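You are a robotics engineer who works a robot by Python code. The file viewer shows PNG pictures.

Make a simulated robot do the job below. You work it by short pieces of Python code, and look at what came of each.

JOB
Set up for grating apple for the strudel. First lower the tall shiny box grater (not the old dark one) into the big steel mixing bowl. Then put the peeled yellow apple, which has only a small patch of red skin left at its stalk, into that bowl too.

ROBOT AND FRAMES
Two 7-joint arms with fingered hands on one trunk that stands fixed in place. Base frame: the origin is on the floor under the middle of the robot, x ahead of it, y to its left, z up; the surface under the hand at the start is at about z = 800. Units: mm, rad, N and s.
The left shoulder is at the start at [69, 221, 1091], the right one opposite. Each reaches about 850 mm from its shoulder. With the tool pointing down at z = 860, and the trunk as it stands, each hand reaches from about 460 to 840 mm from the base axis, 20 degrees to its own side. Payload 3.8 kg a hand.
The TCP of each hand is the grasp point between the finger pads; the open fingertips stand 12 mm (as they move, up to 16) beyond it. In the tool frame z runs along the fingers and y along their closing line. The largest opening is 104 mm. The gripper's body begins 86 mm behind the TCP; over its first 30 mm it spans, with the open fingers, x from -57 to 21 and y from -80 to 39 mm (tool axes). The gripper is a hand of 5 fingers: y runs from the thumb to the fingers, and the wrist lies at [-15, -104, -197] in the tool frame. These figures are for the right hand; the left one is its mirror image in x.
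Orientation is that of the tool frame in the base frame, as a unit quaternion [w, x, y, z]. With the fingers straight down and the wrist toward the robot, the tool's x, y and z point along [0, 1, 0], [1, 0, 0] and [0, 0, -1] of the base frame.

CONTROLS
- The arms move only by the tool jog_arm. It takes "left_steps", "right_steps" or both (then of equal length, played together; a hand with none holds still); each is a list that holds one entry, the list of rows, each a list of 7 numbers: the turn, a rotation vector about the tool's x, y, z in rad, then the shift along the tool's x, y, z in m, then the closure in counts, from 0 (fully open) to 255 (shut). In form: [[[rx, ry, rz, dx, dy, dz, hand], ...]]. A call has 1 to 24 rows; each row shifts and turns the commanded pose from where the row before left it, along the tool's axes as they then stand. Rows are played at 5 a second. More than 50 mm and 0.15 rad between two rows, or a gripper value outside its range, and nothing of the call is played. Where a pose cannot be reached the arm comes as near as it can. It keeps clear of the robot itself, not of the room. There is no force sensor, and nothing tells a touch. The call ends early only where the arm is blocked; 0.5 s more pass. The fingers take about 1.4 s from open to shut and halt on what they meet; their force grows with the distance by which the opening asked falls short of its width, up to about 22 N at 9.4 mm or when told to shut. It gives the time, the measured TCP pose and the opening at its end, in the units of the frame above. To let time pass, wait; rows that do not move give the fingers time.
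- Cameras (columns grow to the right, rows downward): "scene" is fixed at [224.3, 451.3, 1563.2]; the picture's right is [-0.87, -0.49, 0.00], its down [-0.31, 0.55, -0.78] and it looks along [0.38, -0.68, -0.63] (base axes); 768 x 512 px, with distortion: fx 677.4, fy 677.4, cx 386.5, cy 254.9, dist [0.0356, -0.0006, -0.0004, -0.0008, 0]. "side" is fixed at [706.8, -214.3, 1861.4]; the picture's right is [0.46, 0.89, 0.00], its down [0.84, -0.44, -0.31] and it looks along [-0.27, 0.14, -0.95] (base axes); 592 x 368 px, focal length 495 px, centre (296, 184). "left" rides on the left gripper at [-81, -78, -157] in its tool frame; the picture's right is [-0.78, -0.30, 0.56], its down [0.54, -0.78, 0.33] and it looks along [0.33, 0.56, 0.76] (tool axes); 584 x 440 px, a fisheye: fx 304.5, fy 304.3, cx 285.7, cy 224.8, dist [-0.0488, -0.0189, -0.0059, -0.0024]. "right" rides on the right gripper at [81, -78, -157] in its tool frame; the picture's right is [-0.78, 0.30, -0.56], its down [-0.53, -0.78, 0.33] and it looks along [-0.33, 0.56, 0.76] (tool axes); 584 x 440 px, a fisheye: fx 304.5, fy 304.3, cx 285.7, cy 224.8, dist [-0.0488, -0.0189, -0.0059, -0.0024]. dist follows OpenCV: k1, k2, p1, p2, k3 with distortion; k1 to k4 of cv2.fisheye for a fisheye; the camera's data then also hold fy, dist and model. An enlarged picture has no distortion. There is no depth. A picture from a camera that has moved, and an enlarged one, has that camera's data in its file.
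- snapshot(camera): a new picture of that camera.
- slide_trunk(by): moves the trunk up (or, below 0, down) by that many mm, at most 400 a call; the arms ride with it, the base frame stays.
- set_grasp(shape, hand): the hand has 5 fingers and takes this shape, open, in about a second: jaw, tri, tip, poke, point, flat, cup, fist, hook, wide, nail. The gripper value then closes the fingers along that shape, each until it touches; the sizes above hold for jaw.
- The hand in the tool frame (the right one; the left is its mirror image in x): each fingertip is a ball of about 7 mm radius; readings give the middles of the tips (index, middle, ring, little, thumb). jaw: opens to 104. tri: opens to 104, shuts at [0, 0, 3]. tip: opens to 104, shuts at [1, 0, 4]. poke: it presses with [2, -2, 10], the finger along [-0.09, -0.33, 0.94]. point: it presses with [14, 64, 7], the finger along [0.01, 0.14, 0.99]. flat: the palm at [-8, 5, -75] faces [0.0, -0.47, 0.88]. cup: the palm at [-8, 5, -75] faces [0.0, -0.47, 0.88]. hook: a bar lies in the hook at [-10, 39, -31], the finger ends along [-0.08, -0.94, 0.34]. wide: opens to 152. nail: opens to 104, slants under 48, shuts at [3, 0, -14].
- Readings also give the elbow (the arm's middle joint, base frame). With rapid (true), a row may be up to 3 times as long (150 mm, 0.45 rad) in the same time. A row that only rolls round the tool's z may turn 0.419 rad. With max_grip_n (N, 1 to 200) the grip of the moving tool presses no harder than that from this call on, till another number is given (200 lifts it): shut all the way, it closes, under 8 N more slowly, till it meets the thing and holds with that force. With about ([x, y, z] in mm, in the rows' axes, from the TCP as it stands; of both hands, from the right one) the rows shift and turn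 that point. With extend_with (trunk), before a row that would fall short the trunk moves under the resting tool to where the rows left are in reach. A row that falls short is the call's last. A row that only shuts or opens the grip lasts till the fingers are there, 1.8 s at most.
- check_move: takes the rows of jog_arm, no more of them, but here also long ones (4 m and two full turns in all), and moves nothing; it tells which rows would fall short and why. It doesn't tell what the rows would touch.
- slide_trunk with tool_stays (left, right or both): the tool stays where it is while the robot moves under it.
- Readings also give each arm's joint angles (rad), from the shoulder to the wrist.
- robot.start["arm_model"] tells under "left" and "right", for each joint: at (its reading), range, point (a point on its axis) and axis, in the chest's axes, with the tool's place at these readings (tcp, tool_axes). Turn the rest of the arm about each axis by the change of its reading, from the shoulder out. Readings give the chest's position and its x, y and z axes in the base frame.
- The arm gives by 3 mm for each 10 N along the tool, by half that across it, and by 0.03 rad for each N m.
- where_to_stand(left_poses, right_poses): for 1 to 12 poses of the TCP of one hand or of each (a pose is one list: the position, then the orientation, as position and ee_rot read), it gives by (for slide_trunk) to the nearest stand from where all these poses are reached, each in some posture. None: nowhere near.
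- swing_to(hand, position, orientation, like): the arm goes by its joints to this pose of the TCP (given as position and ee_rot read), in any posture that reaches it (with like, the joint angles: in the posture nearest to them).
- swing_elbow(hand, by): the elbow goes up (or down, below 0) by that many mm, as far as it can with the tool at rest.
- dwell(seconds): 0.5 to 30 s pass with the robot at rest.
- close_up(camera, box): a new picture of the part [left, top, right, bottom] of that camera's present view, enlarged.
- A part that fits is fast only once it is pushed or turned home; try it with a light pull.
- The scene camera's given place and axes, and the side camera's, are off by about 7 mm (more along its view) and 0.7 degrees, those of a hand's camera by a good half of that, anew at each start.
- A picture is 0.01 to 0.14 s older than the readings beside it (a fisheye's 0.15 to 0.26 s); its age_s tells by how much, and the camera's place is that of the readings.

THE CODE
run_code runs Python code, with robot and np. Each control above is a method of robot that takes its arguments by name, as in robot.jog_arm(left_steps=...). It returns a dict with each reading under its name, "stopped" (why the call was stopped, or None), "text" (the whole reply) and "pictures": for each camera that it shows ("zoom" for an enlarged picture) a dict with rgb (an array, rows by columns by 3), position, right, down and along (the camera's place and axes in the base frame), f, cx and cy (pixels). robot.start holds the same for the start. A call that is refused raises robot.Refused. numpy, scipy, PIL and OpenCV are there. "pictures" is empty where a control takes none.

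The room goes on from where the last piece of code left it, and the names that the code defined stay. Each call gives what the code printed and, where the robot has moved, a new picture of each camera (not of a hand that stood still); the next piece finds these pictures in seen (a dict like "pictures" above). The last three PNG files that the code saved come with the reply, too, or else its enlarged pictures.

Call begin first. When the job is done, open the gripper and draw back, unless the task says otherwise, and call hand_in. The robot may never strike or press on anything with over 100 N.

Request:
begin()

```text
The code runs in /workdir/runs/start0.
time_s: 0.0
left_position: [585.7, 111.4, 1105.8]
left_ee_rot: [0.0, 0.708, 0.706, 0.001]
left_finger_gap: 103.8
left_shape: jaw
left_fingertips: [[-6.1, 57.4, 2.9], [10.7, 59.0, 4.6], [27.6, 60.0, 0.1], [43.2, 57.2, -18.5], [0.8, -59.6, 1.8]]
left_joint angles: [1.648, 0.419, -0.74, 1.607, 0.834, -1.937, 0.74]
left_elbow: [346.8, 322.5, 1077.9]
right_position: [432.1, -361.4, 1178.9]
right_ee_rot: [0.0, 0.707, 0.707, 0.0]
right_finger_gap: 103.5
right_shape: jaw
right_fingertips: [[6.3, 58.2, 3.2], [-10.6, 59.3, 3.8], [-27.9, 59.6, -0.2], [-42.9, 56.5, -19.4], [0.1, -58.8, 2.0]]
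right_joint angles: [1.635, 1.21, -0.428, 1.881, 1.429, -2.011, 0.489]
right_elbow: [184.8, -490.6, 1101.1]
trunk travel left (down, up): [-175.0, 281.0]
chest position: [29.7, 0.9, 1100.0]
chest axes: [[0.9785, -0.0002, -0.2062], [0.0002, 1.0, 0.0001], [0.2062, -0.0001, 0.9785]]
at 0 s; pictures: scene, right, left, side
```

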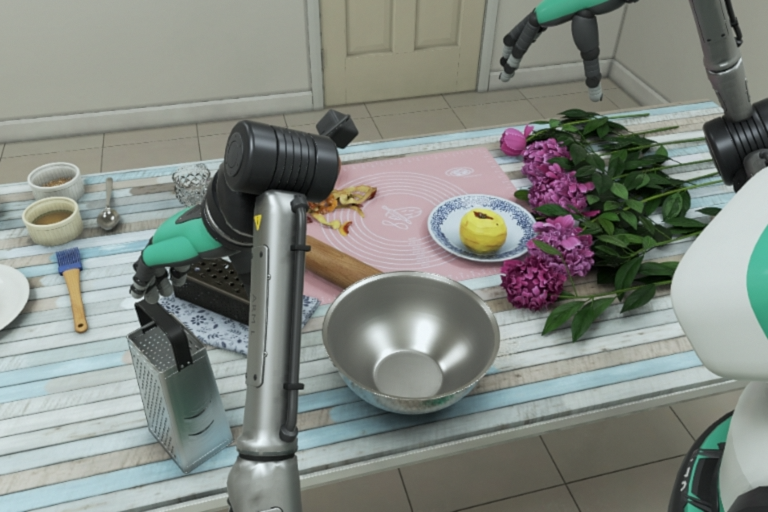

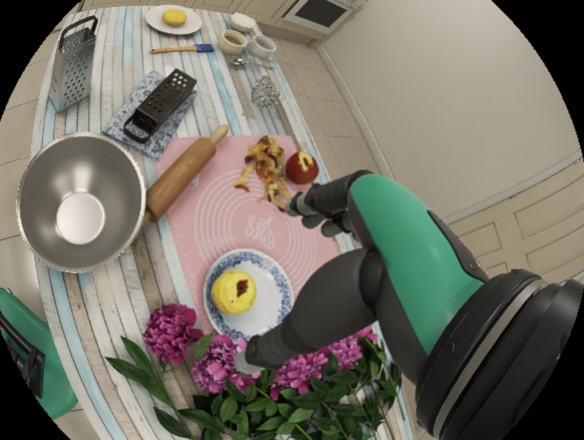

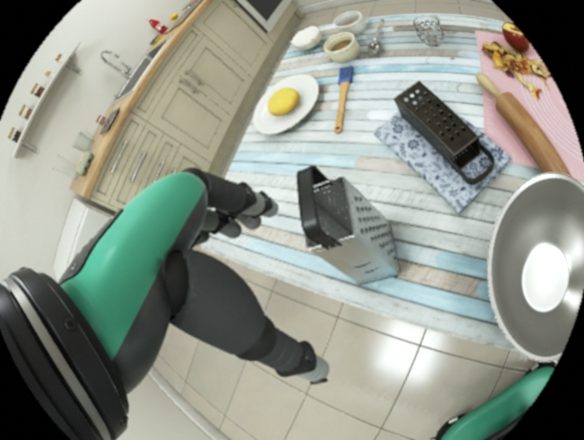

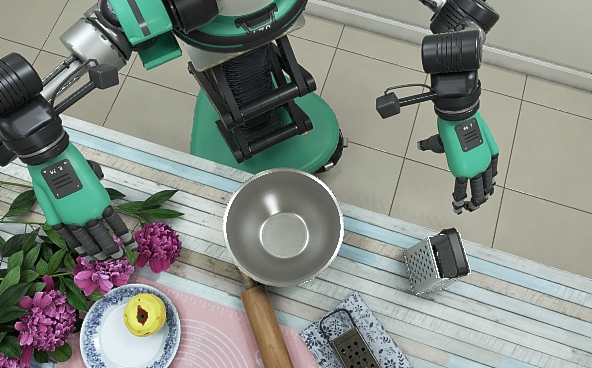

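```python
import json
print(robot.start.keys())
for k,p in robot.start['pictures'].items():
    print(k,{a:(b if a!='rgb' else b.shape) for a,b in p.items()})
print(json.dumps(robot.start['arm_model']))
print(robot.start['text'])
z1=robot.close_up(camera='scene',box=[100,280,290,490])
z2=robot.close_up(camera='side',box=[380,210,500,310])
z3=robot.close_up(camera='left',box=[270,150,430,300])
for z in (z1,z2,z3):
    for k,p in z['pictures'].items():
        print(k,{a:(b if a!='rgb' else b.shape) for a,b in p.items()})
```

```text
dict_keys(['stopped', 'text', 'time_s', 'left_position', 'left_ee_rot', 'left_finger_gap', 'left_shape', 'left_fingertips', 'left_joint angles', 'left_elbow', 'right_position', 'right_ee_rot', 'right_finger_gap', 'right_shape', 'right_fingertips', 'right_joint angles', 'right_elbow', 'trunk travel left (down, up)', 'chest position', 'chest axes', 'pictures', 'arm_model'])
scene {'position': array([ 224.3,  451.3, 1563.2]), 'right': array([-0.873 , -0.4878,  0.    ]), 'down': array([-0.3067,  0.5489, -0.7776]), 'along': array([ 0.3793, -0.6788, -0.6287]), 'f': 677.4, 'cx': 386.5, 'cy': 254.9, 'fy': 677.4, 'dist': array([ 0.0356, -0.0006, -0.0004, -0.0008,  0.    ]), 'model': 'radial', 'age_s': 0.041, 'rgb': (512, 768, 3)}
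right {'position': array([ 353.3, -278.3, 1335.4]), 'right': array([ 0.298 , -0.7756,  0.5565]), 'down': array([-0.777 , -0.5357, -0.3307]), 'along': array([ 0.5546, -0.3337, -0.7622]), 'f': 304.5, 'cx': 285.7, 'cy': 224.8, 'fy': 304.3, 'dist': array([-0.0488, -0.0189, -0.0059, -0.0024]), 'model': 'fisheye', 'age_s': 0.165, 'rgb': (440, 584, 3)}
left {'position': array([ 507.8,   29.5, 1262.9]), 'right': array([-0.2965, -0.7763, -0.5563]), 'down': array([-0.7773,  0.5347, -0.3317]), 'along': array([ 0.5549,  0.334 , -0.7619]), 'f': 304.5, 'cx': 285.7, 'cy': 224.8, 'fy': 304.3, 'dist': array([-0.0488, -0.0189, -0.0059, -0.0024]), 'model': 'fisheye', 'age_s': 0.23, 'rgb': (440, 584, 3)}
side {'position': array([ 706.8, -214.3, 1861.4]), 'right': array([0.4594, 0.8882, 0.    ]), 'down': array([ 0.8447, -0.4369, -0.3092]), 'along': array([-0.2746,  0.142 , -0.951 ]), 'f': 494.9, 'cx': 296.0, 'cy': 184.0, 'age_s': 0.026, 'rgb': (368, 592, 3)}
{"left": {"at": [1.64707, 0.41975, -0.73915, 1.6078, 0.83427, -1.93697, 0.74054], "range": [[-1.15192, 2.96706], [-0.40143, 2.56563], [-2.56563, 2.56563], [0.03491, 2.51327], [-2.86234, 2.86234], [-2.00713, 2.00713], [-3.00197, 3.00197]], "point": [[39.6, 152.2, 0.2], [39.6, 221.2, 0.2], [119.4, 256.9, 6.3], [311.9, 322.0, 43.0], [358.3, 267.3, 125.1], [399.2, 126.8, 293.4], [440.7, 126.8, 257.3]], "axis": [[0.0, -1.0, 0.0001], [-0.0765, 0.0001, 0.9971], [-0.9105, -0.4075, -0.0698], [0.3518, -0.6749, -0.6486], [-0.1834, 0.6298, -0.7548], [-0.4437, -0.7382, -0.5082], [-0.7534, 0.0002, 0.6575]], "slides": [false, false, false, false, false, false, false], "tcp": [542.1, 111.7, 121.9], "tool_axes": [[0.0001, 1.0, -0.0002], [0.9786, -0.0001, 0.206], [0.206, -0.0002, -0.9786]]}, "right": {"at": [1.63468, 1.20882, -0.42778, 1.88112, 1.42908, -2.0101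, 0.48904], "range": [[-1.15192, 2.96706], [-0.40143, 2.56563], [-2.56563, 2.56563], [0.03491, 2.51327], [-2.86234, 2.86234], [-2.00713, 2.00713], [-3.00197, 3.00197]], "point": [[39.6, -152.0, 0.2], [39.6, -221.0, 0.2], [70.6, -303.0, 2.2], [152.5, -489.8, 34.5], [187.0, -470.1, 136.0], [232.8, -375.2, 332.6], [274.2, -375.2, 296.4]], "axis": [[0.0, -1.0, 0.0001], [0.0642, -0.0001, -0.9979], [0.3533, -0.9352, 0.0228], [-0.8758, -0.3221, 0.3595], [0.2052, 0.4256, 0.8813], [0.3088, -0.8827, 0.3543], [0.7533, -0.0004, -0.6577]], "slides": [false, false, false, false, false, false, false], "tcp": [375.6, -360.3, 161.1], "tool_axes": [[0.0001, 1.0, -0.0005], [0.9786, 0.0, 0.2058], [0.2058, -0.0005, -0.9786]]}}
time_s: 0.0
left_position: [585.7, 111.4, 1105.8]
left_ee_rot: [0.0, 0.708, 0.706, 0.001]
left_finger_gap: 103.8
left_shape: jaw
left_fingertips: [[-6.1, 57.4, 2.9], [10.7, 59.0, 4.6], [27.6, 60.0, 0.1], [43.2, 57.2, -18.5], [0.8, -59.6, 1.8]]
left_joint angles: [1.648, 0.419, -0.74, 1.607, 0.834, -1.937, 0.74]
left_elbow: [346.8, 322.5, 1077.9]
right_position: [432.1, -361.4, 1178.9]
right_ee_rot: [0.0, 0.707, 0.707, 0.0]
right_finger_gap: 103.5
right_shape: jaw
right_fingertips: [[6.3, 58.2, 3.2], [-10.6, 59.3, 3.8], [-27.9, 59.6, -0.2], [-42.9, 56.5, -19.4], [0.1, -58.8, 2.0]]
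right_joint angles: [1.635, 1.21, -0.428, 1.881, 1.429, -2.011, 0.489]
right_elbow: [184.8, -490.6, 1101.1]
trunk travel left (down, up): [-175.0, 281.0]
chest position: [29.7, 0.9, 1100.0]
chest axes: [[0.9785, -0.0002, -0.2062], [0.0002, 1.0, 0.0001], [0.2062, -0.0001, 0.9785]]
zoom {'position': array([ 224.3,  451.3, 1563.2]), 'right': array([-0.873 , -0.4878,  0.    ]), 'down': array([-0.3067,  0.5489, -0.7776]), 'along': array([ 0.3793, -0.6788, -0.6287]), 'f': 1659.6, 'cx': 850.0, 'cy': -61.4, 'age_s': 0.041, 'rgb': (512, 768, 3)}
zoom {'position': array([ 706.8, -214.3, 1861.4]), 'right': array([0.4594, 0.8882, 0.    ]), 'down': array([ 0.8447, -0.4369, -0.3092]), 'along': array([-0.2746,  0.142 , -0.951 ]), 'f': 1821.2, 'cx': -233.9, 'cy': -95.7, 'age_s': 0.026, 'rgb': (368, 592, 3)}
zoom {'position': array([ 507.8,   29.5, 1262.9]), 'right': array([-0.2965, -0.7763, -0.5563]), 'down': array([-0.7773,  0.5347, -0.3317]), 'along': array([ 0.5549,  0.334 , -0.7619]), 'f': 993.4, 'cx': 52.1, 'cy': 290.9, 'age_s': 0.23, 'rgb': (584, 584, 3)}
at 0 s; pictures: 002_zoom.png, 003_zoom.png, 004_zoom.png
```

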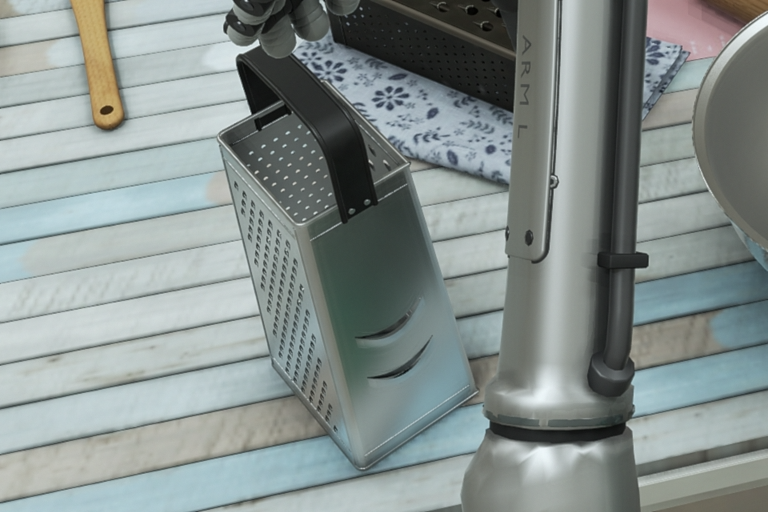

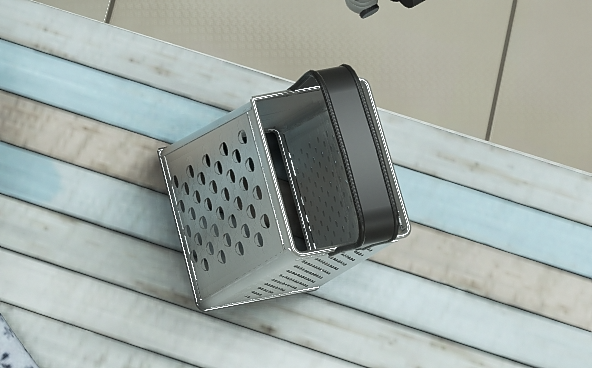

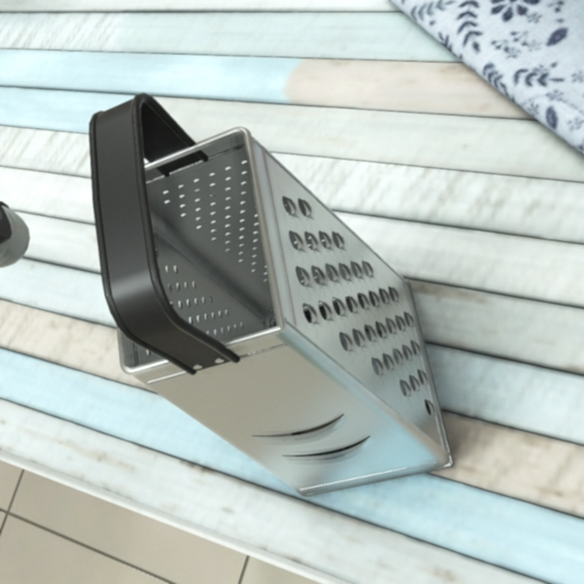

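```python
import cv2
from scipy.spatial.transform import Rotation as Rot
from PIL import Image
def ray(p,uv):
    u,v=uv
    if 'dist' in p and p.get('model')=='fisheye':
        K=np.array([[p['f'],0,p['cx']],[0,p['fy'],p['cy']],[0,0,1]])
        x,y=cv2.fisheye.undistortPoints(np.array([[[u,v]]],float),K,np.array(p['dist'],float))[0,0]
    elif 'dist' in p:
        K=np.array([[p['f'],0,p['cx']],[0,p['fy'],p['cy']],[0,0,1]])
        x,y=cv2.undistortPoints(np.array([[[u,v]]],float),K,np.array(p['dist'],float))[0,0]
    else:
        x=(u-p['cx'])/p['f'];y=(v-p['cy'])/p['f']
    d=x*np.array(p['right'])+y*np.array(p['down'])+np.array(p['along'])
    return np.array(p['position'],float),d/np.linalg.norm(d)
def proj(p,X):
    X=np.atleast_2d(np.array(X,float))-p['position']
    C=np.stack([X@p['right'],X@p['down'],X@p['along']],1)
    if 'dist' in p:
        K=np.array([[p['f'],0,p['cx']],[0,p['fy'],p['cy']],[0,0,1]])
        if p.get('model')=='fisheye':
            return cv2.fisheye.projectPoints(C.reshape(-1,1,3),np.zeros(3),np.zeros(3),K,np.array(p['dist'],float))[0][:,0]
        return cv2.projectPoints(C.reshape(-1,1,3),np.zeros(3),np.zeros(3),K,np.array(p['dist'],float))[0][:,0]
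    return np.stack([C[:,0]/C[:,2]*p['f']+p['cx'],C[:,1]/C[:,2]*p['f']+p['cy']],1)
def onz(p,uv,z):
    o,d=ray(p,uv);return o+d*(z-o[2])/d[2]
def tri(*obs):
    A=np.zeros((3,3));b=np.zeros(3);rs=[]
    for p,uv in obs:
        o,d=ray(p,uv);M=np.eye(3)-np.outer(d,d);A+=M;b+=M@o;rs.append((o,M))
    X=np.linalg.solve(A,b)
    return X,[round(float(np.linalg.norm(M@(X-o))),1) for o,M in rs]
np.set_printoptions(precision=1,suppress=True)
Zs,Zd,Zl=[z['pictures']['zoom'] for z in (z1,z2,z3)]
S0=robot.start['pictures']
print('top near right',tri((Zs,(409,165)),(Zd,(251,98)),(Zl,(280,328))))
print('top near left',tri((Zs,(301,226)),(Zd,(366,81)),(Zl,(125,371))))
print('top far left',tri((Zs,(219,136)),(Zd,(411,232))))
print('top far right',tri((Zd,(294,255)),(Zl,(246,129))))
print('bot near right',tri((Zs,(476,393)),(Zd,(159,150)),(Zl,(451,466))))
print('bot near left',tri((Zs,(362,470)),(Zl,(303,495))))
print('bot far right',tri((Zd,(201,310)),(Zl,(408,277))))
print('bot far left',tri((Zs,(272,364)),(Zd,(318,289))))
a1=robot.close_up(camera='scene',box=[420,180,545,275])
a2=robot.close_up(camera='right',box=[190,240,300,350])
a3=robot.close_up(camera='left',box=[235,55,335,150])
```

```text
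top near right (array([653.6,  82.7, 993.1]), [10.7, 4.3, 7.8])
top near left (array([671.1, 135.8, 992.7]), [10.4, 2.8, 8.7])
top far left (array([745.5, 113.8, 999.7]), [6.2, 6.2])
top far right (array([725.5,  62.2, 977.5]), [0.7, 0.7])
bot near right (array([644.3,  79.1, 821.5]), [13.1, 5.8, 9.7])
bot near left (array([663.6, 146.6, 825.4]), [11.7, 11.7])
bot far right (array([731. ,  53.1, 798.5]), [0.2, 0.2])
bot far left (array([757. , 117.6, 823.4]), [8.6, 8.6])
at 0 s; pictures: 005_zoom.png, 006_zoom.png, 007_zoom.png
```

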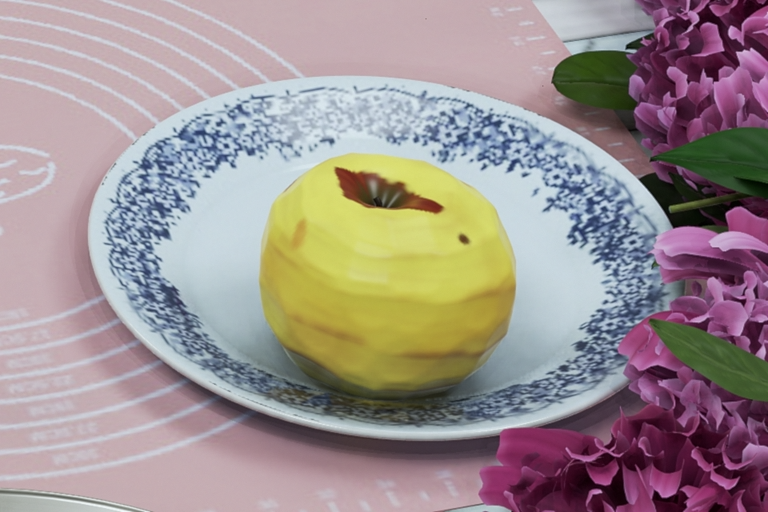

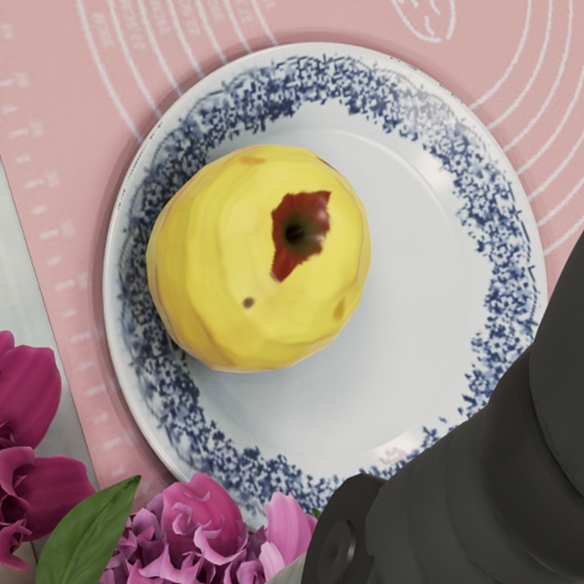

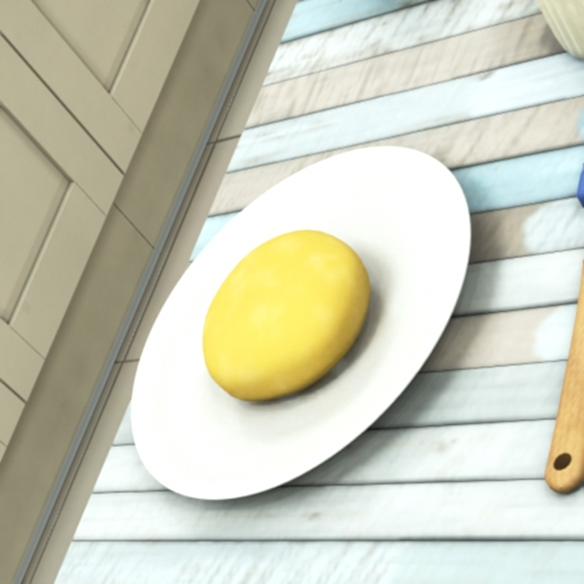

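```python
b1=robot.close_up(camera='scene',box=[310,260,520,425])
b2=robot.close_up(camera='side',box=[200,155,370,300])
b3=robot.close_up(camera='right',box=[5,120,165,280])
```

```text
at 0 s; pictures: 008_zoom.png, 009_zoom.png, 010_zoom.png
```

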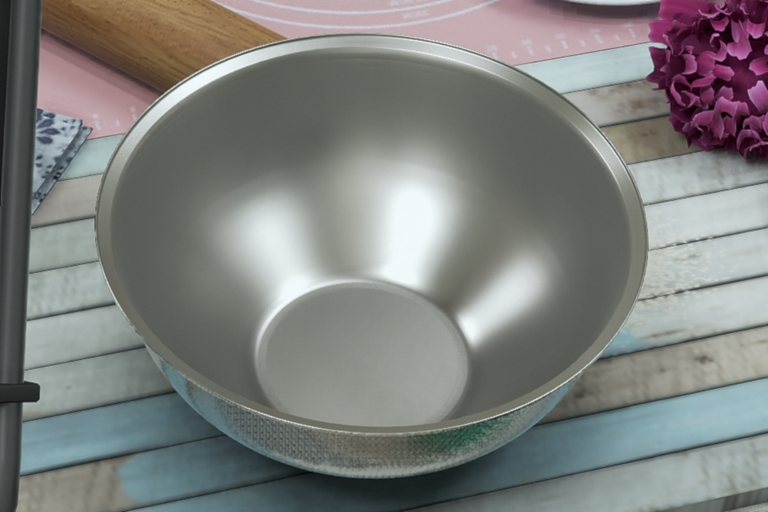

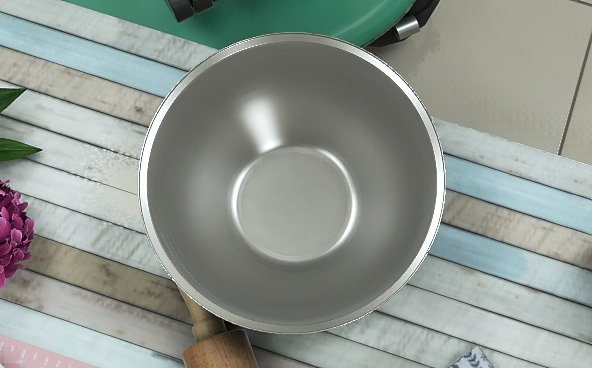

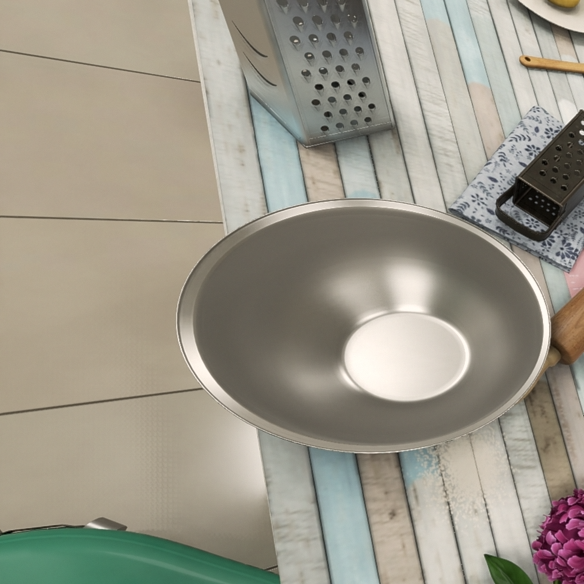

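```python
c1=robot.close_up(camera='side',box=[70,270,200,368])
c2=robot.close_up(camera='side',box=[400,120,520,220])
c3=robot.close_up(camera='scene',box=[480,0,640,110])
```

```text
at 0 s; pictures: 011_zoom.png, 012_zoom.png, 013_zoom.png
```

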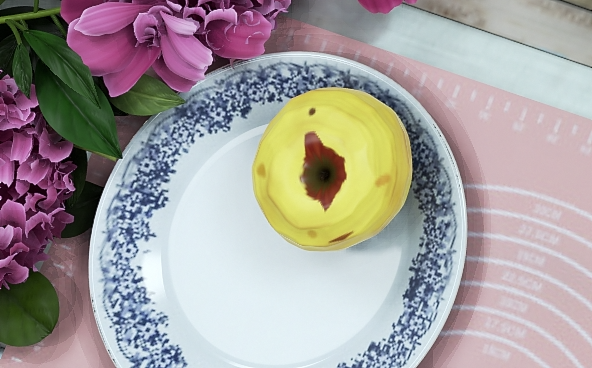

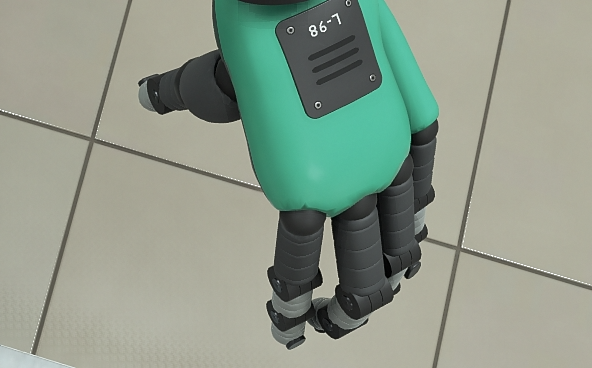

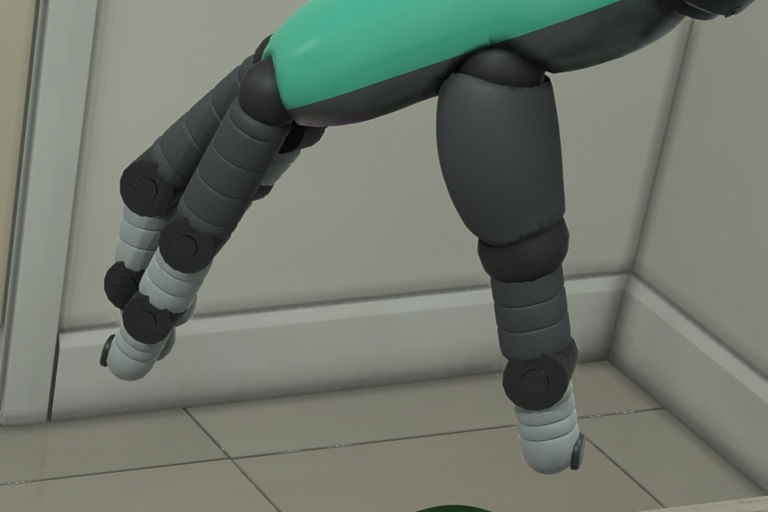

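```python
from scipy.optimize import least_squares
G=lambda z:z['pictures']['zoom']
A1,A2,A3,B1,B2,B3,C1,C2,C3=map(G,(a1,a2,a3,b1,b2,b3,c1,c2,c3))
def Rq(q): return Rot.from_quat([q[1],q[2],q[3],q[0]]).as_matrix()
def tipsW(r,h): return np.array(r[h+'_position'])+np.array(r[h+'_fingertips'])@Rq(r[h+'_ee_rot']).T
cams=['scene','side','left','right']
def adj(p,c,par):
    i=cams.index(c);t=par[6*i:6*i+3];w=par[6*i+3:6*i+6]
    M=np.stack([p['right'],p['down'],p['along']],1)
    M2=M@Rot.from_rotvec(w).as_matrix()
    q=dict(p);q['position']=p['position']+M@t;q['right'],q['down'],q['along']=M2.T
    return q
pts={
'tnr':[('scene',Zs,(409,165)),('side',Zd,(251,98)),('left',Zl,(280,328))],
'tnl':[('scene',Zs,(301,226)),('side',Zd,(366,81)),('left',Zl,(125,371))],
'tfl':[('scene',Zs,(219,136)),('side',Zd,(411,232))],
'tfr':[('side',Zd,(294,255)),('left',Zl,(246,129))],
'bnr':[('scene',Zs,(476,393)),('side',Zd,(159,150)),('left',Zl,(451,466)),('right',B3,(305,146))],
'bnl':[('scene',Zs,(362,470)),('left',Zl,(303,495))],
'bfr':[('side',Zd,(201,310)),('left',Zl,(408,277)),('right',B3,(394,127))],
'bfl':[('scene',Zs,(272,364)),('side',Zd,(318,289))],
'spot':[('scene',A1,(464,239)),('right',A2,(248,302)),('side',C1,(312,111))],
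'stalk':[('scene',A1,(377,203)),('right',A2,(294,232)),('side',C1,(324,174))],
'hole':[('scene',Zs,(106,110)),('left',A3,(562,461)),('right',B3,(526,61))],
}
tr=tipsW(robot.start,'right');tl=tipsW(robot.start,'left')
known=[('scene',C3,(549,450),tr[4]),('scene',C3,(129,358),tr[0]),('side',C2,(288,333),tl[0]),('side',C2,(152,94),tl[4])]
for c,p,uv,X in known: print(c,uv,proj(p,X))
def solve(pts,known):
    names=list(pts)
    X0=np.array([tri(*[(p,uv) for c,p,uv in pts[n]])[0] for n in names])
    def res(v):
        par=v[:24];X=v[24:].reshape(-1,3);r=[]
        for i,c in enumerate(cams):
            s=1 if i<2 else .55
            r+=list(par[6*i:6*i+3]/(np.array([4,4,7])*s))+list(par[6*i+3:6*i+6]/(0.008*s))
        for n,x in zip(names,X):
            for c,p,uv in pts[n]:
                o,d=ray(adj(p,c,par),uv);r+=list(np.cross(d,x-o)/1.0)
        for c,p,uv,x in known:
            o,d=ray(adj(p,c,par),uv);r+=list(np.cross(d,x-o)/2.0)
        return np.array(r)
    s=least_squares(res,np.r_[np.zeros(24),X0.ravel()],x_scale='jac')
    return s.x[:24],dict(zip(names,s.x[24:].reshape(-1,3)))
par,XP=solve(pts,known)
for i,c in enumerate(cams):print(c,par[6*i:6*i+3],np.degrees(par[6*i+3:6*i+6]))
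for n in pts: print(n,tri(*[(adj(p,c,par),uv) for c,p,uv in pts[n]]))
def fitcirc(obs,x0):
    def res(v):
        r=[]
        for c,p,uvs in obs:
            q=adj(p,c,par)
            for uv in uvs:
                X=onz(q,uv,v[2]);r.append(np.hypot(X[0]-v[0],X[1]-v[1])-v[3])
        return r
    s=least_squares(res,x0);return s.x,np.array(res(s.x))
print('rim',fitcirc([('scene',B1,[(95,228),(647,245),(365,34),(380,433),(165,94),(560,96)]),('side',B2,[(138,185),(446,183),(292,32),(290,334)]),('right',B3,[(177,322),(551,325),(355,198),(370,453)])],[560,-150,900,115]))
print('floor',fitcirc([('scene',B1,[(256,355),(469,365),(360,281)]),('side',B2,[(237,205),(352,203),(295,150),(294,257)]),('right',B3,[(344,355),(467,355),(405,312),(403,401)])],[560,-150,800,50]))
```

```text
scene (549, 450) [[568.3 472.9]]
scene (129, 358) [[149.2 393.5]]
side (288, 333) [[283.5 331. ]]
side (152, 94) [[154.6  99.1]]
scene [1.3 1.5 2. ] [-0.7  0.6 -1.2]
side [ 1.   0.7 10.6] [-0.   0.1 -0.1]
left [ 0.7 -0.2  3.5] [ 0.1 -0.1  0. ]
right [ 1.3  0.6 -6.1] [0.2 0.1 0.2]
tnr (array([651.4,  84.3, 980.7]), [0.4, 0.8, 0.7])
tnl (array([668.9, 137.8, 980.6]), [0.7, 0.6, 0.1])
tfl (array([740.4, 116.6, 981.1]), [0.4, 0.4])
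tfr (array([724.5,  62.3, 979.8]), [0.3, 0.3])
bnr (array([641.9,  80.6, 804.1]), [0.3, 0.6, 0.7, 1.1])
bnl (array([661.6, 146.6, 804.1]), [0.4, 0.4])
bfr (array([729.8,  53.8, 804.2]), [0.6, 0.8, 0.6])
bfl (array([750.9, 120.4, 800.3]), [0.0, 0.0])
spot (array([ 495.6, -438.9,  879.8]), [0.4, 0.5, 0.1])
stalk (array([ 526.9, -445.6,  877. ]), [0.2, 0.2, 0.1])
hole (array([967. ,  38.4, 810.4]), [0.9, 0.3, 1.0])
rim (array([ 496.7, -130.1,  902.2,  118.9]), array([ 0.3,  0.1, -0. , -0.5, -0. , -0.3, -0.6,  0.7,  1.5, -0.4, -1. ,
        0.8, -0.7,  0.1]))
floor (array([ 496.3, -130. ,  807. ,   48.4]), array([ 0.6,  1. , -0.4, -0.6,  0.9, -1.5, -3.4, -0.9,  2.1,  1. ,  1.1]))
at 0 s; pictures: none, as the robot has not moved
```

```python
import scipy.ndimage as ndi
q=adj(B1,'scene',par)
sil=[(146,347),(170,383),(200,414),(240,445),(290,467),(340,477),(380,479),(420,476),(470,462),(520,434),(560,402),(583,372)]
bc=np.array([496.5,-130.1])
for z in range(805,905,10):
    print(z,np.array([np.linalg.norm(onz(q,uv,z)[:2]-bc) for uv in sil]))
# apple silhouettes
def applemask(p):
    hsv=cv2.cvtColor(p['rgb'],cv2.COLOR_RGB2HSV)
    m=(hsv[...,0]>15)&(hsv[...,0]<36)&(hsv[...,1]>90)&(hsv[...,2]>60)
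    m=ndi.binary_opening(m,iterations=2)
    l,n=ndi.label(m);m=l==(np.argmax(np.bincount(l.ravel())[1:])+1)
    c=max(cv2.findContours(m.astype(np.uint8),cv2.RETR_EXTERNAL,cv2.CHAIN_APPROX_NONE)[0],key=len)
    return cv2.convexHull(c)[:,0]
rays=[]
for c,p in (('scene',A1),('right',A2),('side',C1)):
    qq=adj(p,c,par)
    rays+= [ray(qq,uv) for uv in applemask(p)]
def res(v):
    S=np.array([1/v[3],1/v[3],1/v[4]]);r=[]
    for o,d in rays:
        oo=(o-v[:3])*S;dd=d*S;dd/=np.linalg.norm(dd);r.append((np.linalg.norm(np.cross(oo,dd))-1)*v[3])
    return r
s=least_squares(res,[520,-440,850,38,35]);print('apple',s.x,np.std(s.fun))
qs,qd,ql=adj(Zs,'scene',par),adj(Zd,'side',par),adj(Zl,'left',par)
print('handle rivet ends',tri((qs,(377,204)),(ql,(238,360))),tri((qs,(344,222)),(ql,(192,374))))
gc=np.array([696.2,100.3]);gl=np.array([0.958,-0.287]);gn=np.array([0.287,0.958])
for z in (1010,1015,1020,1025):
    print(z,[ (onz(qd,uv,z)[:2]-gc)@gn for uv in [(332,140),(372,130)]],[(onz(ql,uv,z)[:2]-gc)@gn for uv in [(140,220),(95,220)]])
def Rdown(yaw):
    a=np.radians(yaw);y=np.array([np.cos(a),np.sin(a),0]);z=np.array([0,0,-1.]);return np.stack([np.cross(y,z),y,z],1)
def qof(R):
    x,y,z,w=Rot.from_matrix(R).as_quat();return [w,x,y,z]
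for h in ('left','right'):
  for yaw in (73.3,-106.7):
    try: print(h,yaw,robot.where_to_stand(**{h+'_poses':[[696,100,960]+qof(Rdown(yaw)),[696,100,1090]+qof(Rdown(yaw))]})['text'])
    except robot.Refused as e: print(h,yaw,e)
```

```text
805 [100.3  89.2  80.4  74.   69.2  66.7  66.9  69.   73.4  81.1  92.6 102.4]
815 [ 99.5  90.4  83.7  79.4  76.1  74.3  74.4  75.9  78.8  84.1  93.2 101.1]
825 [ 99.3  92.4  87.5  85.1  83.1  81.9  81.9  82.9  84.5  87.7  94.5 100.6]
835 [ 99.9  95.   91.9  91.1  90.3  89.5  89.4  90.   90.6  91.9  96.5 100.8]
845 [101.2  98.3  96.8  97.4  97.5  97.   96.9  97.2  96.9  96.6  99.2 101.7]
855 [103.3 102.1 102.1 103.9 104.8 104.6 104.5 104.5 103.4 101.7 102.5 103.4]
865 [106.  106.4 107.7 110.6 112.1 112.2 112.1 111.8 110.1 107.2 106.3 105.7]
875 [109.2 111.2 113.6 117.4 119.5 119.8 119.6 119.2 116.9 113.  110.7 108.7]
885 [113.1 116.4 119.8 124.3 126.9 127.4 127.2 126.6 123.9 119.  115.5 112.2]
895 [117.4 121.9 126.2 131.3 134.3 135.  134.8 134.  130.9 125.3 120.7 116.3]
apple [ 521.6 -446.4  851.1   40.5   38.7] 1.0215226881528374
handle rivet ends (array([656.1, 103.8, 969.4]), [0.1, 0.1]) (array([660.7, 120.1, 970. ]), [0.4, 0.4])
1010 [np.float64(-5.961301969424248), np.float64(13.742208407323865)] [np.float64(1.5851642802887451), np.float64(17.96671098375562)]
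1015 [np.float64(-7.690713428638595), np.float64(11.895665215228743)] [np.float64(-0.8656706595923669), np.float64(15.188090347776312)]
1020 [np.float64(-9.420124887852996), np.float64(10.049122023133696)] [np.float64(-3.3165055994734787), np.float64(12.409469711797005)]
1025 [np.float64(-11.149536347067398), np.float64(8.202578831038574)] [np.float64(-5.76734053935459), np.float64(9.630849075817746)]
left 73.3 by: None
left -106.7 by: None
right 73.3 by: None
right -106.7 by: None
at 0 s; pictures: scene, side
```

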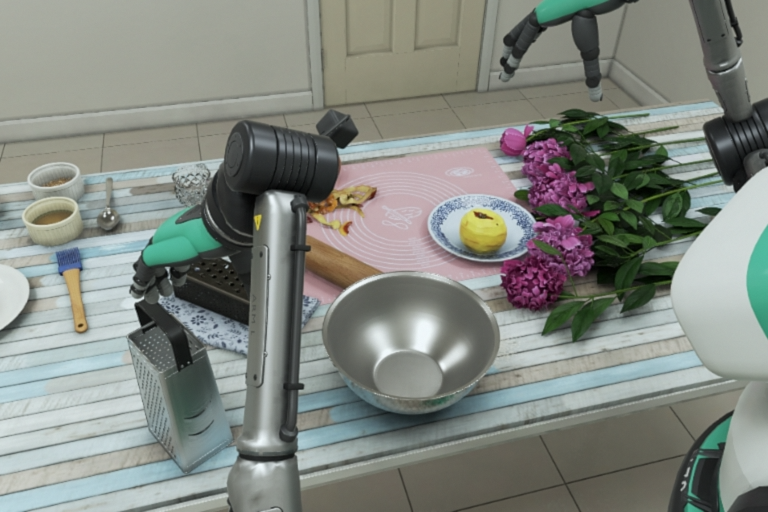

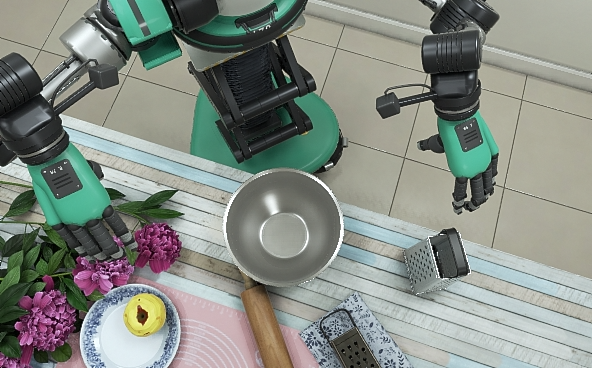

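```python
AM=robot.start['arm_model']
print(AM['left']['tool_axes'])
def chest(r): return np.array(r['chest position']),np.array(r['chest axes']).T
def fk(h,qv,ch,full=False):
    m=AM[h];R=np.eye(3);t=np.zeros(3);P=[]
    for i in range(7):
        a=np.array(m['axis'][i]);a=a/np.linalg.norm(a);p=np.array(m['point'][i])
        P.append(R@p+t)
        Ri=Rot.from_rotvec(a*(qv[i]-m['at'][i])).as_matrix()
        t=R@(p-Ri@p)+t;R=R@Ri
    pos=R@np.array(m['tcp'])+t;Rt=R@np.array(m['tool_axes']).T
    c,C=ch
    if full: return C@pos+c,C@Rt,np.array(P)@C.T+c
    return C@pos+c,C@Rt
r=robot.start
print(r['chest axes'])
for T in (False,True):
    c,C=chest(r)
    if T: C=C.T
    for h in ('left','right'):
        p,R,P=fk(h,r[h+'_joint angles'],(c,C),True);print(T,h,p,np.round(R,2).tolist(),P[3],r[h+'_elbow'])
```

```text
[[0.0001, 1.0, -0.0002], [0.9786, -0.0001, 0.206], [0.206, -0.0002, -0.9786]]
[[0.9785, -0.0002, -0.2062], [0.0002, 1.0, 0.0001], [0.2062, -0.0001, 0.9785]]
False left [ 585.4  112.2 1107.7] [[0.0, 1.0, -0.0], [1.0, -0.0, 0.0], [0.0, -0.0, -1.0]] [ 343.9  322.6 1078. ] [346.8, 322.5, 1077.9]
False right [ 430.1 -360.  1180.1] [[0.0, 1.0, -0.0], [1.0, -0.0, -0.0], [-0.0, -0.0, -1.0]] [ 185.6 -489.1 1102.3] [184.8, -490.6, 1101.1]
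True left [ 535.   112.5 1331.2] [[0.0, 0.92, 0.4], [1.0, -0.0, 0.0], [0.0, 0.4, -0.92]] [ 326.   322.7 1206.6] [346.8, 322.5, 1077.9]
True right [ 363.8 -359.8 1335. ] [[0.0, 0.92, 0.4], [1.0, -0.0, -0.0], [-0.0, 0.4, -0.92]] [ 171.6 -489.  1165.2] [184.8, -490.6, 1101.1]
at 0 s; pictures: none, as the robot has not moved
```

```python
import time
def rv2R(v):
    th=np.linalg.norm(v)
    if th<1e-12: return np.eye(3)
    k=v/th;K=np.array([[0,-k[2],k[1]],[k[2],0,-k[0]],[-k[1],k[0],0]]);return np.eye(3)+np.sin(th)*K+(1-np.cos(th))*K@K
AMn={h:{k:np.array(v) for k,v in AM[h].items()} for h in AM}
def fkj(h,qv,ch):
    m=AMn[h];R=np.eye(3);t=np.zeros(3);P=[];Ax=[]
    for i in range(7):
        a=m['axis'][i];p=m['point'][i];P.append(R@p+t);Ax.append(R@a)
        Ri=rv2R(a*(qv[i]-m['at'][i]));t=R@(p-Ri@p)+t;R=R@Ri
    c,C=ch;pos=C@(R@m['tcp']+t)+c;Rt=C@R@m['tool_axes'].T;P=np.array(P)@C.T+c;Ax=np.array(Ax)@C.T
    return pos,Rt,P,Ax
def ik(h,pos,R,ch,q0,it=80):
    qv=np.array(q0,float);lo,hi=AMn[h]['range'].T;lo=lo+.03;hi=hi-.03
    for _ in range(it):
        p,Rt,P,Ax=fkj(h,qv,ch)
        e=np.r_[(pos-p)/300,cv2.Rodrigues(R@Rt.T)[0].ravel()]
        if np.linalg.norm(e)<1e-3: break
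        J=np.r_[np.cross(Ax,p-P).T/300,Ax.T]
        for k in range(3):
            dq=J.T@np.linalg.solve(J@J.T+0.003*np.eye(6),e)
            bad=((qv<=lo+1e-6)&(dq<0))|((qv>=hi-1e-6)&(dq>0))
            if not bad.any(): break
            J[:,bad]=0
        dq*=min(1,0.4/np.abs(dq).max());qv=np.clip(qv+dq,lo,hi)
    return qv,np.linalg.norm(e)*300,P
ch0=chest(robot.start)
def Rg(yaw,pitch=0,roll=0):
    return Rdown(yaw)@rv2R(np.array([0,np.radians(pitch),0]))@rv2R(np.array([np.radians(roll),0,0]))
np.set_printoptions(precision=2,suppress=True,linewidth=160)
rng=np.random.default_rng(0)
def ikm(h,pos,R,ch,n=5):
    best=None
    for k in range(n):
        q0=np.array(robot.start[h+'_joint angles']) if k==0 else rng.uniform(*AMn[h]['range'].T)
        s=ik(h,np.array(pos,float),R,ch,q0)
        if best is None or s[1]<best[1]: best=s
        if s[1]<1: break
    return best
t0=time.time()
for h,yaw,sg in (('left',73.3,-1),('left',-106.7,1),('right',73.3,-1)):
  for pitch in (0,20,35,50,70):
    R=Rg(yaw,sg*pitch)
    out=[]
    for pos in ((696,100,960),(696,100,1085)):
        qv,e,P=ikm(h,pos,R,ch0);out.append((round(e),qv,P[3].round()))
    print(h,yaw,pitch,R[:,2],out)
print(time.time()-t0)
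```

```text
left 73.3 0 [ 0.  0. -1.] [(2, array([ 1.84, -0.27, -1.04,  0.19,  0.42, -1.77,  1.6 ]), array([ 342.,  120., 1123.])), (26, array([ 2.06, -0.1 , -1.4 ,  0.46,  0.87, -1.97,  1.61]), array([ 323.,  106., 1180.]))]
left 73.3 20 [ 0.33 -0.1  -0.94] [(0, array([ 1.49,  0.09, -0.9 ,  1.11,  0.21, -1.92,  1.9 ]), array([ 355.,  227., 1027.])), (0, array([ 1.88,  0.09, -1.11,  0.92,  0.57, -1.95,  1.88]), array([ 359.,  221., 1134.]))]
left 73.3 35 [ 0.55 -0.16 -0.82] [(0, array([ 1.33,  0.2 , -0.87,  1.4 ,  0.08, -1.83,  2.06]), array([339., 258., 984.])), (0, array([ 1.6 ,  0.14, -0.83,  1.28,  0.18, -1.95,  1.94]), array([ 360.,  242., 1060.]))]
left 73.3 50 [ 0.73 -0.22 -0.64] [(0, array([ 1.17,  0.26, -0.84,  1.59, -0.11, -1.69,  2.21]), array([316., 277., 945.])), (0, array([ 1.44,  0.22, -0.8 ,  1.53,  0.03, -1.84,  2.09]), array([ 349.,  265., 1016.]))]
left 73.3 70 [ 0.9  -0.27 -0.34] [(0, array([ 0.94,  0.27, -0.78,  1.7 , -0.45, -1.44,  2.42]), array([276., 280., 893.])), (0, array([ 1.21,  0.26, -0.76,  1.72, -0.26, -1.62,  2.28]), array([323., 278., 957.]))]
left -106.7 0 [ 0.  0. -1.] [(51, array([ 1.87, -0.01, -1.  ,  0.06,  1.63, -1.77, -1.69]), array([ 361.,  247., 1100.])), (74, array([ 2.05,  0.  , -0.75,  0.06,  1.39, -1.91, -1.58]), array([ 356.,  244., 1147.]))]
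left -106.7 20 [ 0.33 -0.1  -0.94] [(0, array([ 1.65,  0.22, -0.78,  0.61,  1.51, -1.56, -1.65]), array([ 358.,  266., 1075.])), (10, array([ 2.05,  0.15, -1.42,  0.3 ,  2.16, -1.61, -1.7 ]), array([ 348.,  203., 1179.]))]
left -106.7 35 [ 0.55 -0.16 -0.82] [(0, array([ 1.45,  0.44, -0.78,  1.08,  1.57, -1.33, -1.63]), array([ 334.,  328., 1024.])), (0, array([ 1.71,  0.34, -0.71,  0.9 ,  1.54, -1.52, -1.57]), array([ 351.,  301., 1094.]))]
left -106.7 50 [ 0.73 -0.22 -0.64] [(0, array([ 1.34,  0.61, -0.84,  1.35,  1.65, -1.02, -1.72]), array([ 304.,  372., 1003.])), (0, array([ 1.55,  0.52, -0.73,  1.25,  1.6 , -1.25, -1.61]), array([ 330.,  350., 1054.]))]
left -106.7 70 [ 0.9  -0.27 -0.34] [(0, array([ 1.35,  0.83, -1.12,  1.53,  2.  , -0.52, -2.1 ]), array([ 271.,  419., 1014.])), (0, array([ 1.46,  0.75, -0.89,  1.52,  1.77, -0.78, -1.81]), array([ 292.,  404., 1037.]))]
right 73.3 0 [ 0.  0. -1.] [(29, array([ 1.64, -0.37,  0.27,  0.46,  0.2 , -1.48, -0.93]), array([ 345., -133., 1140.])), (45, array([ 1.78, -0.37,  0.16,  0.54, -2.8 ,  1.62,  2.34]), array([ 333., -130., 1183.]))]
right 73.3 20 [ 0.33 -0.1  -0.94] [(0, array([ 1.66, -0.06, -1.03,  0.76,  1.18, -1.13, -0.68]), array([ 358., -176., 1074.])), (0, array([ 2.  , -0.27, -0.91,  0.28,  1.26, -1.25, -0.87]), array([ 332., -119., 1171.]))]
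right 73.3 35 [ 0.55 -0.16 -0.82] [(0, array([ 1.6 ,  0.07, -1.15,  1.09,  0.94, -1.03, -0.51]), array([ 359., -213., 1052.])), (0, array([ 1.83, -0.03, -1.05,  0.91,  1.06, -1.18, -0.61]), array([ 358., -187., 1123.]))]
right 73.3 50 [ 0.73 -0.22 -0.64] [(0, array([ 1.58,  0.14, -1.27,  1.3 ,  0.65, -0.94, -0.33]), array([ 357., -234., 1042.])), (0, array([ 1.79,  0.08, -1.17,  1.19,  0.84, -1.08, -0.47]), array([ 362., -217., 1106.]))]
right 73.3 70 [ 0.9  -0.27 -0.34] [(0, array([ 1.55,  0.19, -1.44,  1.43,  0.17, -0.89, -0.09]), array([ 354., -247., 1030.])), (0, array([ 1.76,  0.17, -1.34,  1.42,  0.46, -0.98, -0.27]), array([ 361., -241., 1094.]))]
1.4455103874206543
at 0 s; pictures: none, as the robot has not moved
```

```python
last=robot.start
grip={'left':0,'right':0}
def pose(h,r=None):
    r=r or last
    return np.array(r[h+'_position'],float),Rq(r[h+'_ee_rot'])
def rows_for(p0,R0,way,g,mm=35,rad=0.11):
    rows=[];p,R=np.array(p0,float),R0
    for p1,R1 in way:
        p1=np.array(p1,float);w=Rot.from_matrix(R.T@R1).as_rotvec()
        n=max(1,int(np.ceil(max(np.linalg.norm(p1-p)/mm,np.linalg.norm(w)/rad))))
        d=(p1-p)/n
        for i in range(n):
            rows.append(list(map(float,np.r_[w/n,R.T@d/1000]))+[int(g)]);R=R@rv2R(w/n)
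        p=p1
    return rows
def show(r,h):
    p,R=pose(h,r)
    print('t',r['time_s'],'stopped',r['stopped'],h,p,'y',R[:,1],'z',R[:,2],'gap',r[h+'_finger_gap'],'q',r[h+'_joint angles'],'elbow',r[h+'_elbow'],'chest',r['chest position'])
def move(h,way,mm=35,rad=0.11,check=False,**kw):
    global last
    rows=rows_for(*pose(h),way,grip[h],mm,rad)
    if check:
        print(robot.check_move(**{h+'_steps':[rows_for(*pose(h),way,grip[h],4000,6)]})['text']);return
    for i in range(0,len(rows),24):
        r=robot.jog_arm(**{h+'_steps':[rows[i:i+24]]},**kw);last=r
        if r['stopped']: print(r['text']);break
    show(last,h)
    p,R=pose(h);print('  err',p-np.array(way[-1][0]),np.degrees(np.linalg.norm(Rot.from_matrix(R.T@way[-1][1]).as_rotvec())).round(2))
    return last
def setgrip(h,g,n=1,**kw):
    global last
    grip[h]=g;last=robot.jog_arm(**{h+'_steps':[[[0,0,0,0,0,0,int(g)]]*n]},**kw);show(last,h);print(last[h+'_fingertips']);return last
W=[((470,400,1060),Rg(-25))]
print(robot.check_move(left_steps=[rows_for(*pose('left'),W,0)])['text'])
print(ik('left',np.array(W[0][0],float),W[0][1],ch0,last['left_joint angles']))
```

```text
every row is in reach
left fingertips at the last pose, as now bent (base frame): [[519.0, 370.0, 1058.0], [527.0, 385.0, 1057.0], [535.0, 400.0, 1061.0], [539.0, 415.0, 1080.0], [416.0, 425.0, 1059.0]]
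(array([ 0.75,  1.38,  0.07,  1.83,  1.64, -1.57, -0.1 ]), np.float64(0.2018873589435817), array([[  68.52,  153.09, 1092.05],
       [  68.54,  222.09, 1092.05],
       [  77.02,  308.18, 1078.02],
       [ 121.05,  509.31, 1062.31],
       [ 210.52,  512.  , 1124.55],
       [ 381.43,  457.79, 1257.16],
       [ 411.52,  443.85, 1213.28]]))
at 0 s; pictures: scene, side
```

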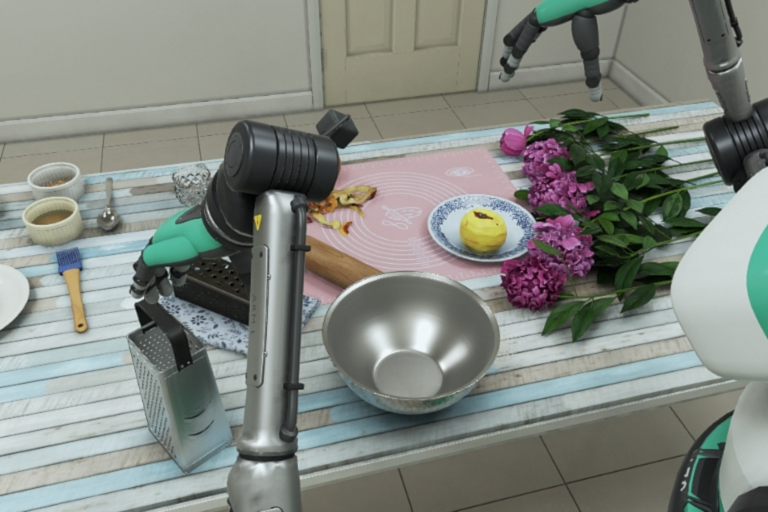

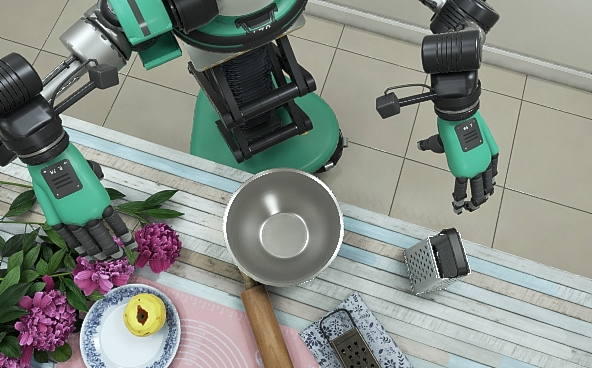

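```python
move('left',[((500,300,1090),Rg(-25)),((480,360,980),Rg(-60,0,25))])
```

```text
t 3.1 stopped None left [479.7 360.3 980.6] y [ 0.46 -0.79 -0.42] z [-0.21  0.36 -0.91] gap 103.8 q [1.333, 1.105, -0.674, 1.67, 1.536, -1.901, -0.559] elbow [212.3, 473.6, 1048.0] chest [28.8, -0.1, 1099.7]
  err [-0.3  0.3  0.6] 0.36
at 3 s; pictures: scene, left, side
```

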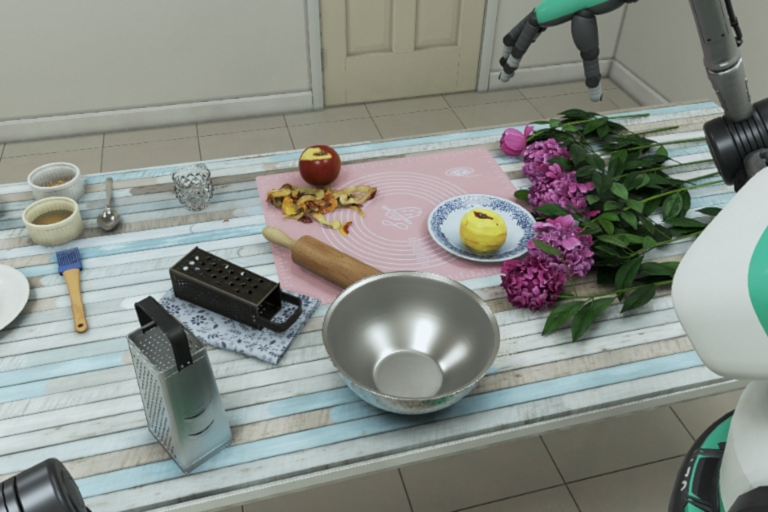

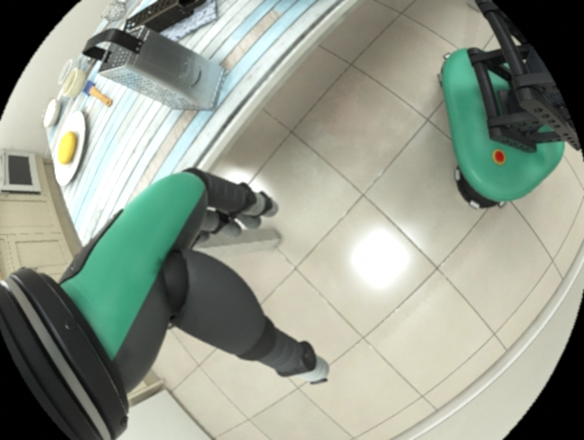

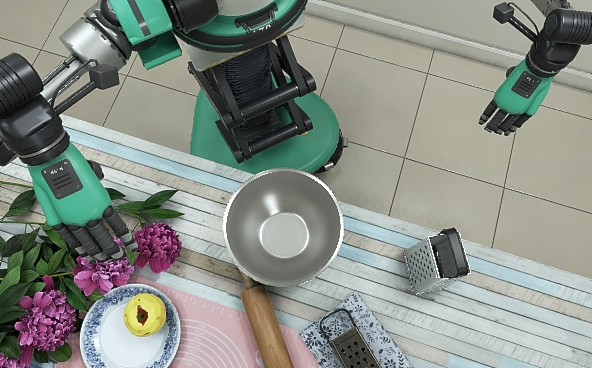

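```python
gyaw=73.3
RG=Rg(gyaw,-55)
gf=np.array([np.cos(np.radians(gyaw-90)),np.sin(np.radians(gyaw-90)),0]);gn3=np.array([np.cos(np.radians(gyaw)),np.sin(np.radians(gyaw)),0])
gc3=np.array([696.2,100.3,0])
PG=gc3+5*gf+[0,0,965]
pre=PG-115*RG[:,2]
W=[((540,-150,1140),Rg(45,-30)),(pre+[0,0,40],RG),(pre,RG),(PG,RG),(PG+[0,0,135],RG),((500,-124,1100),Rg(118,-55)),((500,-124,970),Rg(118,-55))]
qv=np.array(last['right_joint angles']);p,R=pose('right');ch=chest(last)
for p1,R1 in W:
    p1=np.array(p1,float);w=Rot.from_matrix(R.T@R1).as_rotvec()
    for s in np.linspace(0,1,6)[1:]:
        qv,e,P=ik('right',p+(p1-p)*s,R@rv2R(w*s),ch,qv)
    print(p1,round(e,1),qv,P[3].round(),P[5].round());p,R=p1,R1
move('right',W,check=True)
```

```text
[ 540. -150. 1140.] 0.0 [ 1.73  0.69 -0.8   1.9   1.1  -1.76 -0.01] [ 307. -390. 1101.] [ 406. -163. 1318.]
[ 610.76  125.93 1070.96] 0.1 [ 1.72  0.13 -1.22  1.58  0.63 -1.25 -0.21] [ 361. -232. 1087.] [ 434.   70. 1196.]
[ 610.76  125.93 1030.96] 0.1 [ 1.66  0.15 -1.27  1.61  0.56 -1.21 -0.16] [ 360. -238. 1066.] [ 434.   70. 1156.]
[700.99  98.86 965.  ] 0.0 [ 1.58  0.15 -1.31  1.31  0.56 -0.91 -0.29] [ 357. -237. 1043.] [ 524.   43. 1090.]
[ 700.99   98.86 1100.  ] 0.0 [ 1.81  0.09 -1.19  1.21  0.79 -1.05 -0.46] [ 360. -219. 1111.] [ 524.   43. 1225.]
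[ 500. -124. 1100.] 0.2 [ 1.38  1.15 -0.7   2.04  2.05 -1.06 -1.56] [ 203. -480. 1060.] [ 414. -288. 1225.]
[ 500. -124.  970.] 0.0 [ 1.07  1.26 -0.78  2.13  2.03 -0.8  -1.82] [ 163. -493. 1037.] [ 414. -288. 1095.]
every row is in reach
right fingertips at the last pose, as now bent (base frame): [[471.0, -73.0, 964.0], [480.0, -67.0, 977.0], [485.0, -64.0, 993.0], [480.0, -69.0, 1017.0], [528.0, -175.0, 969.0]]
at 3 s; pictures: scene, side
```

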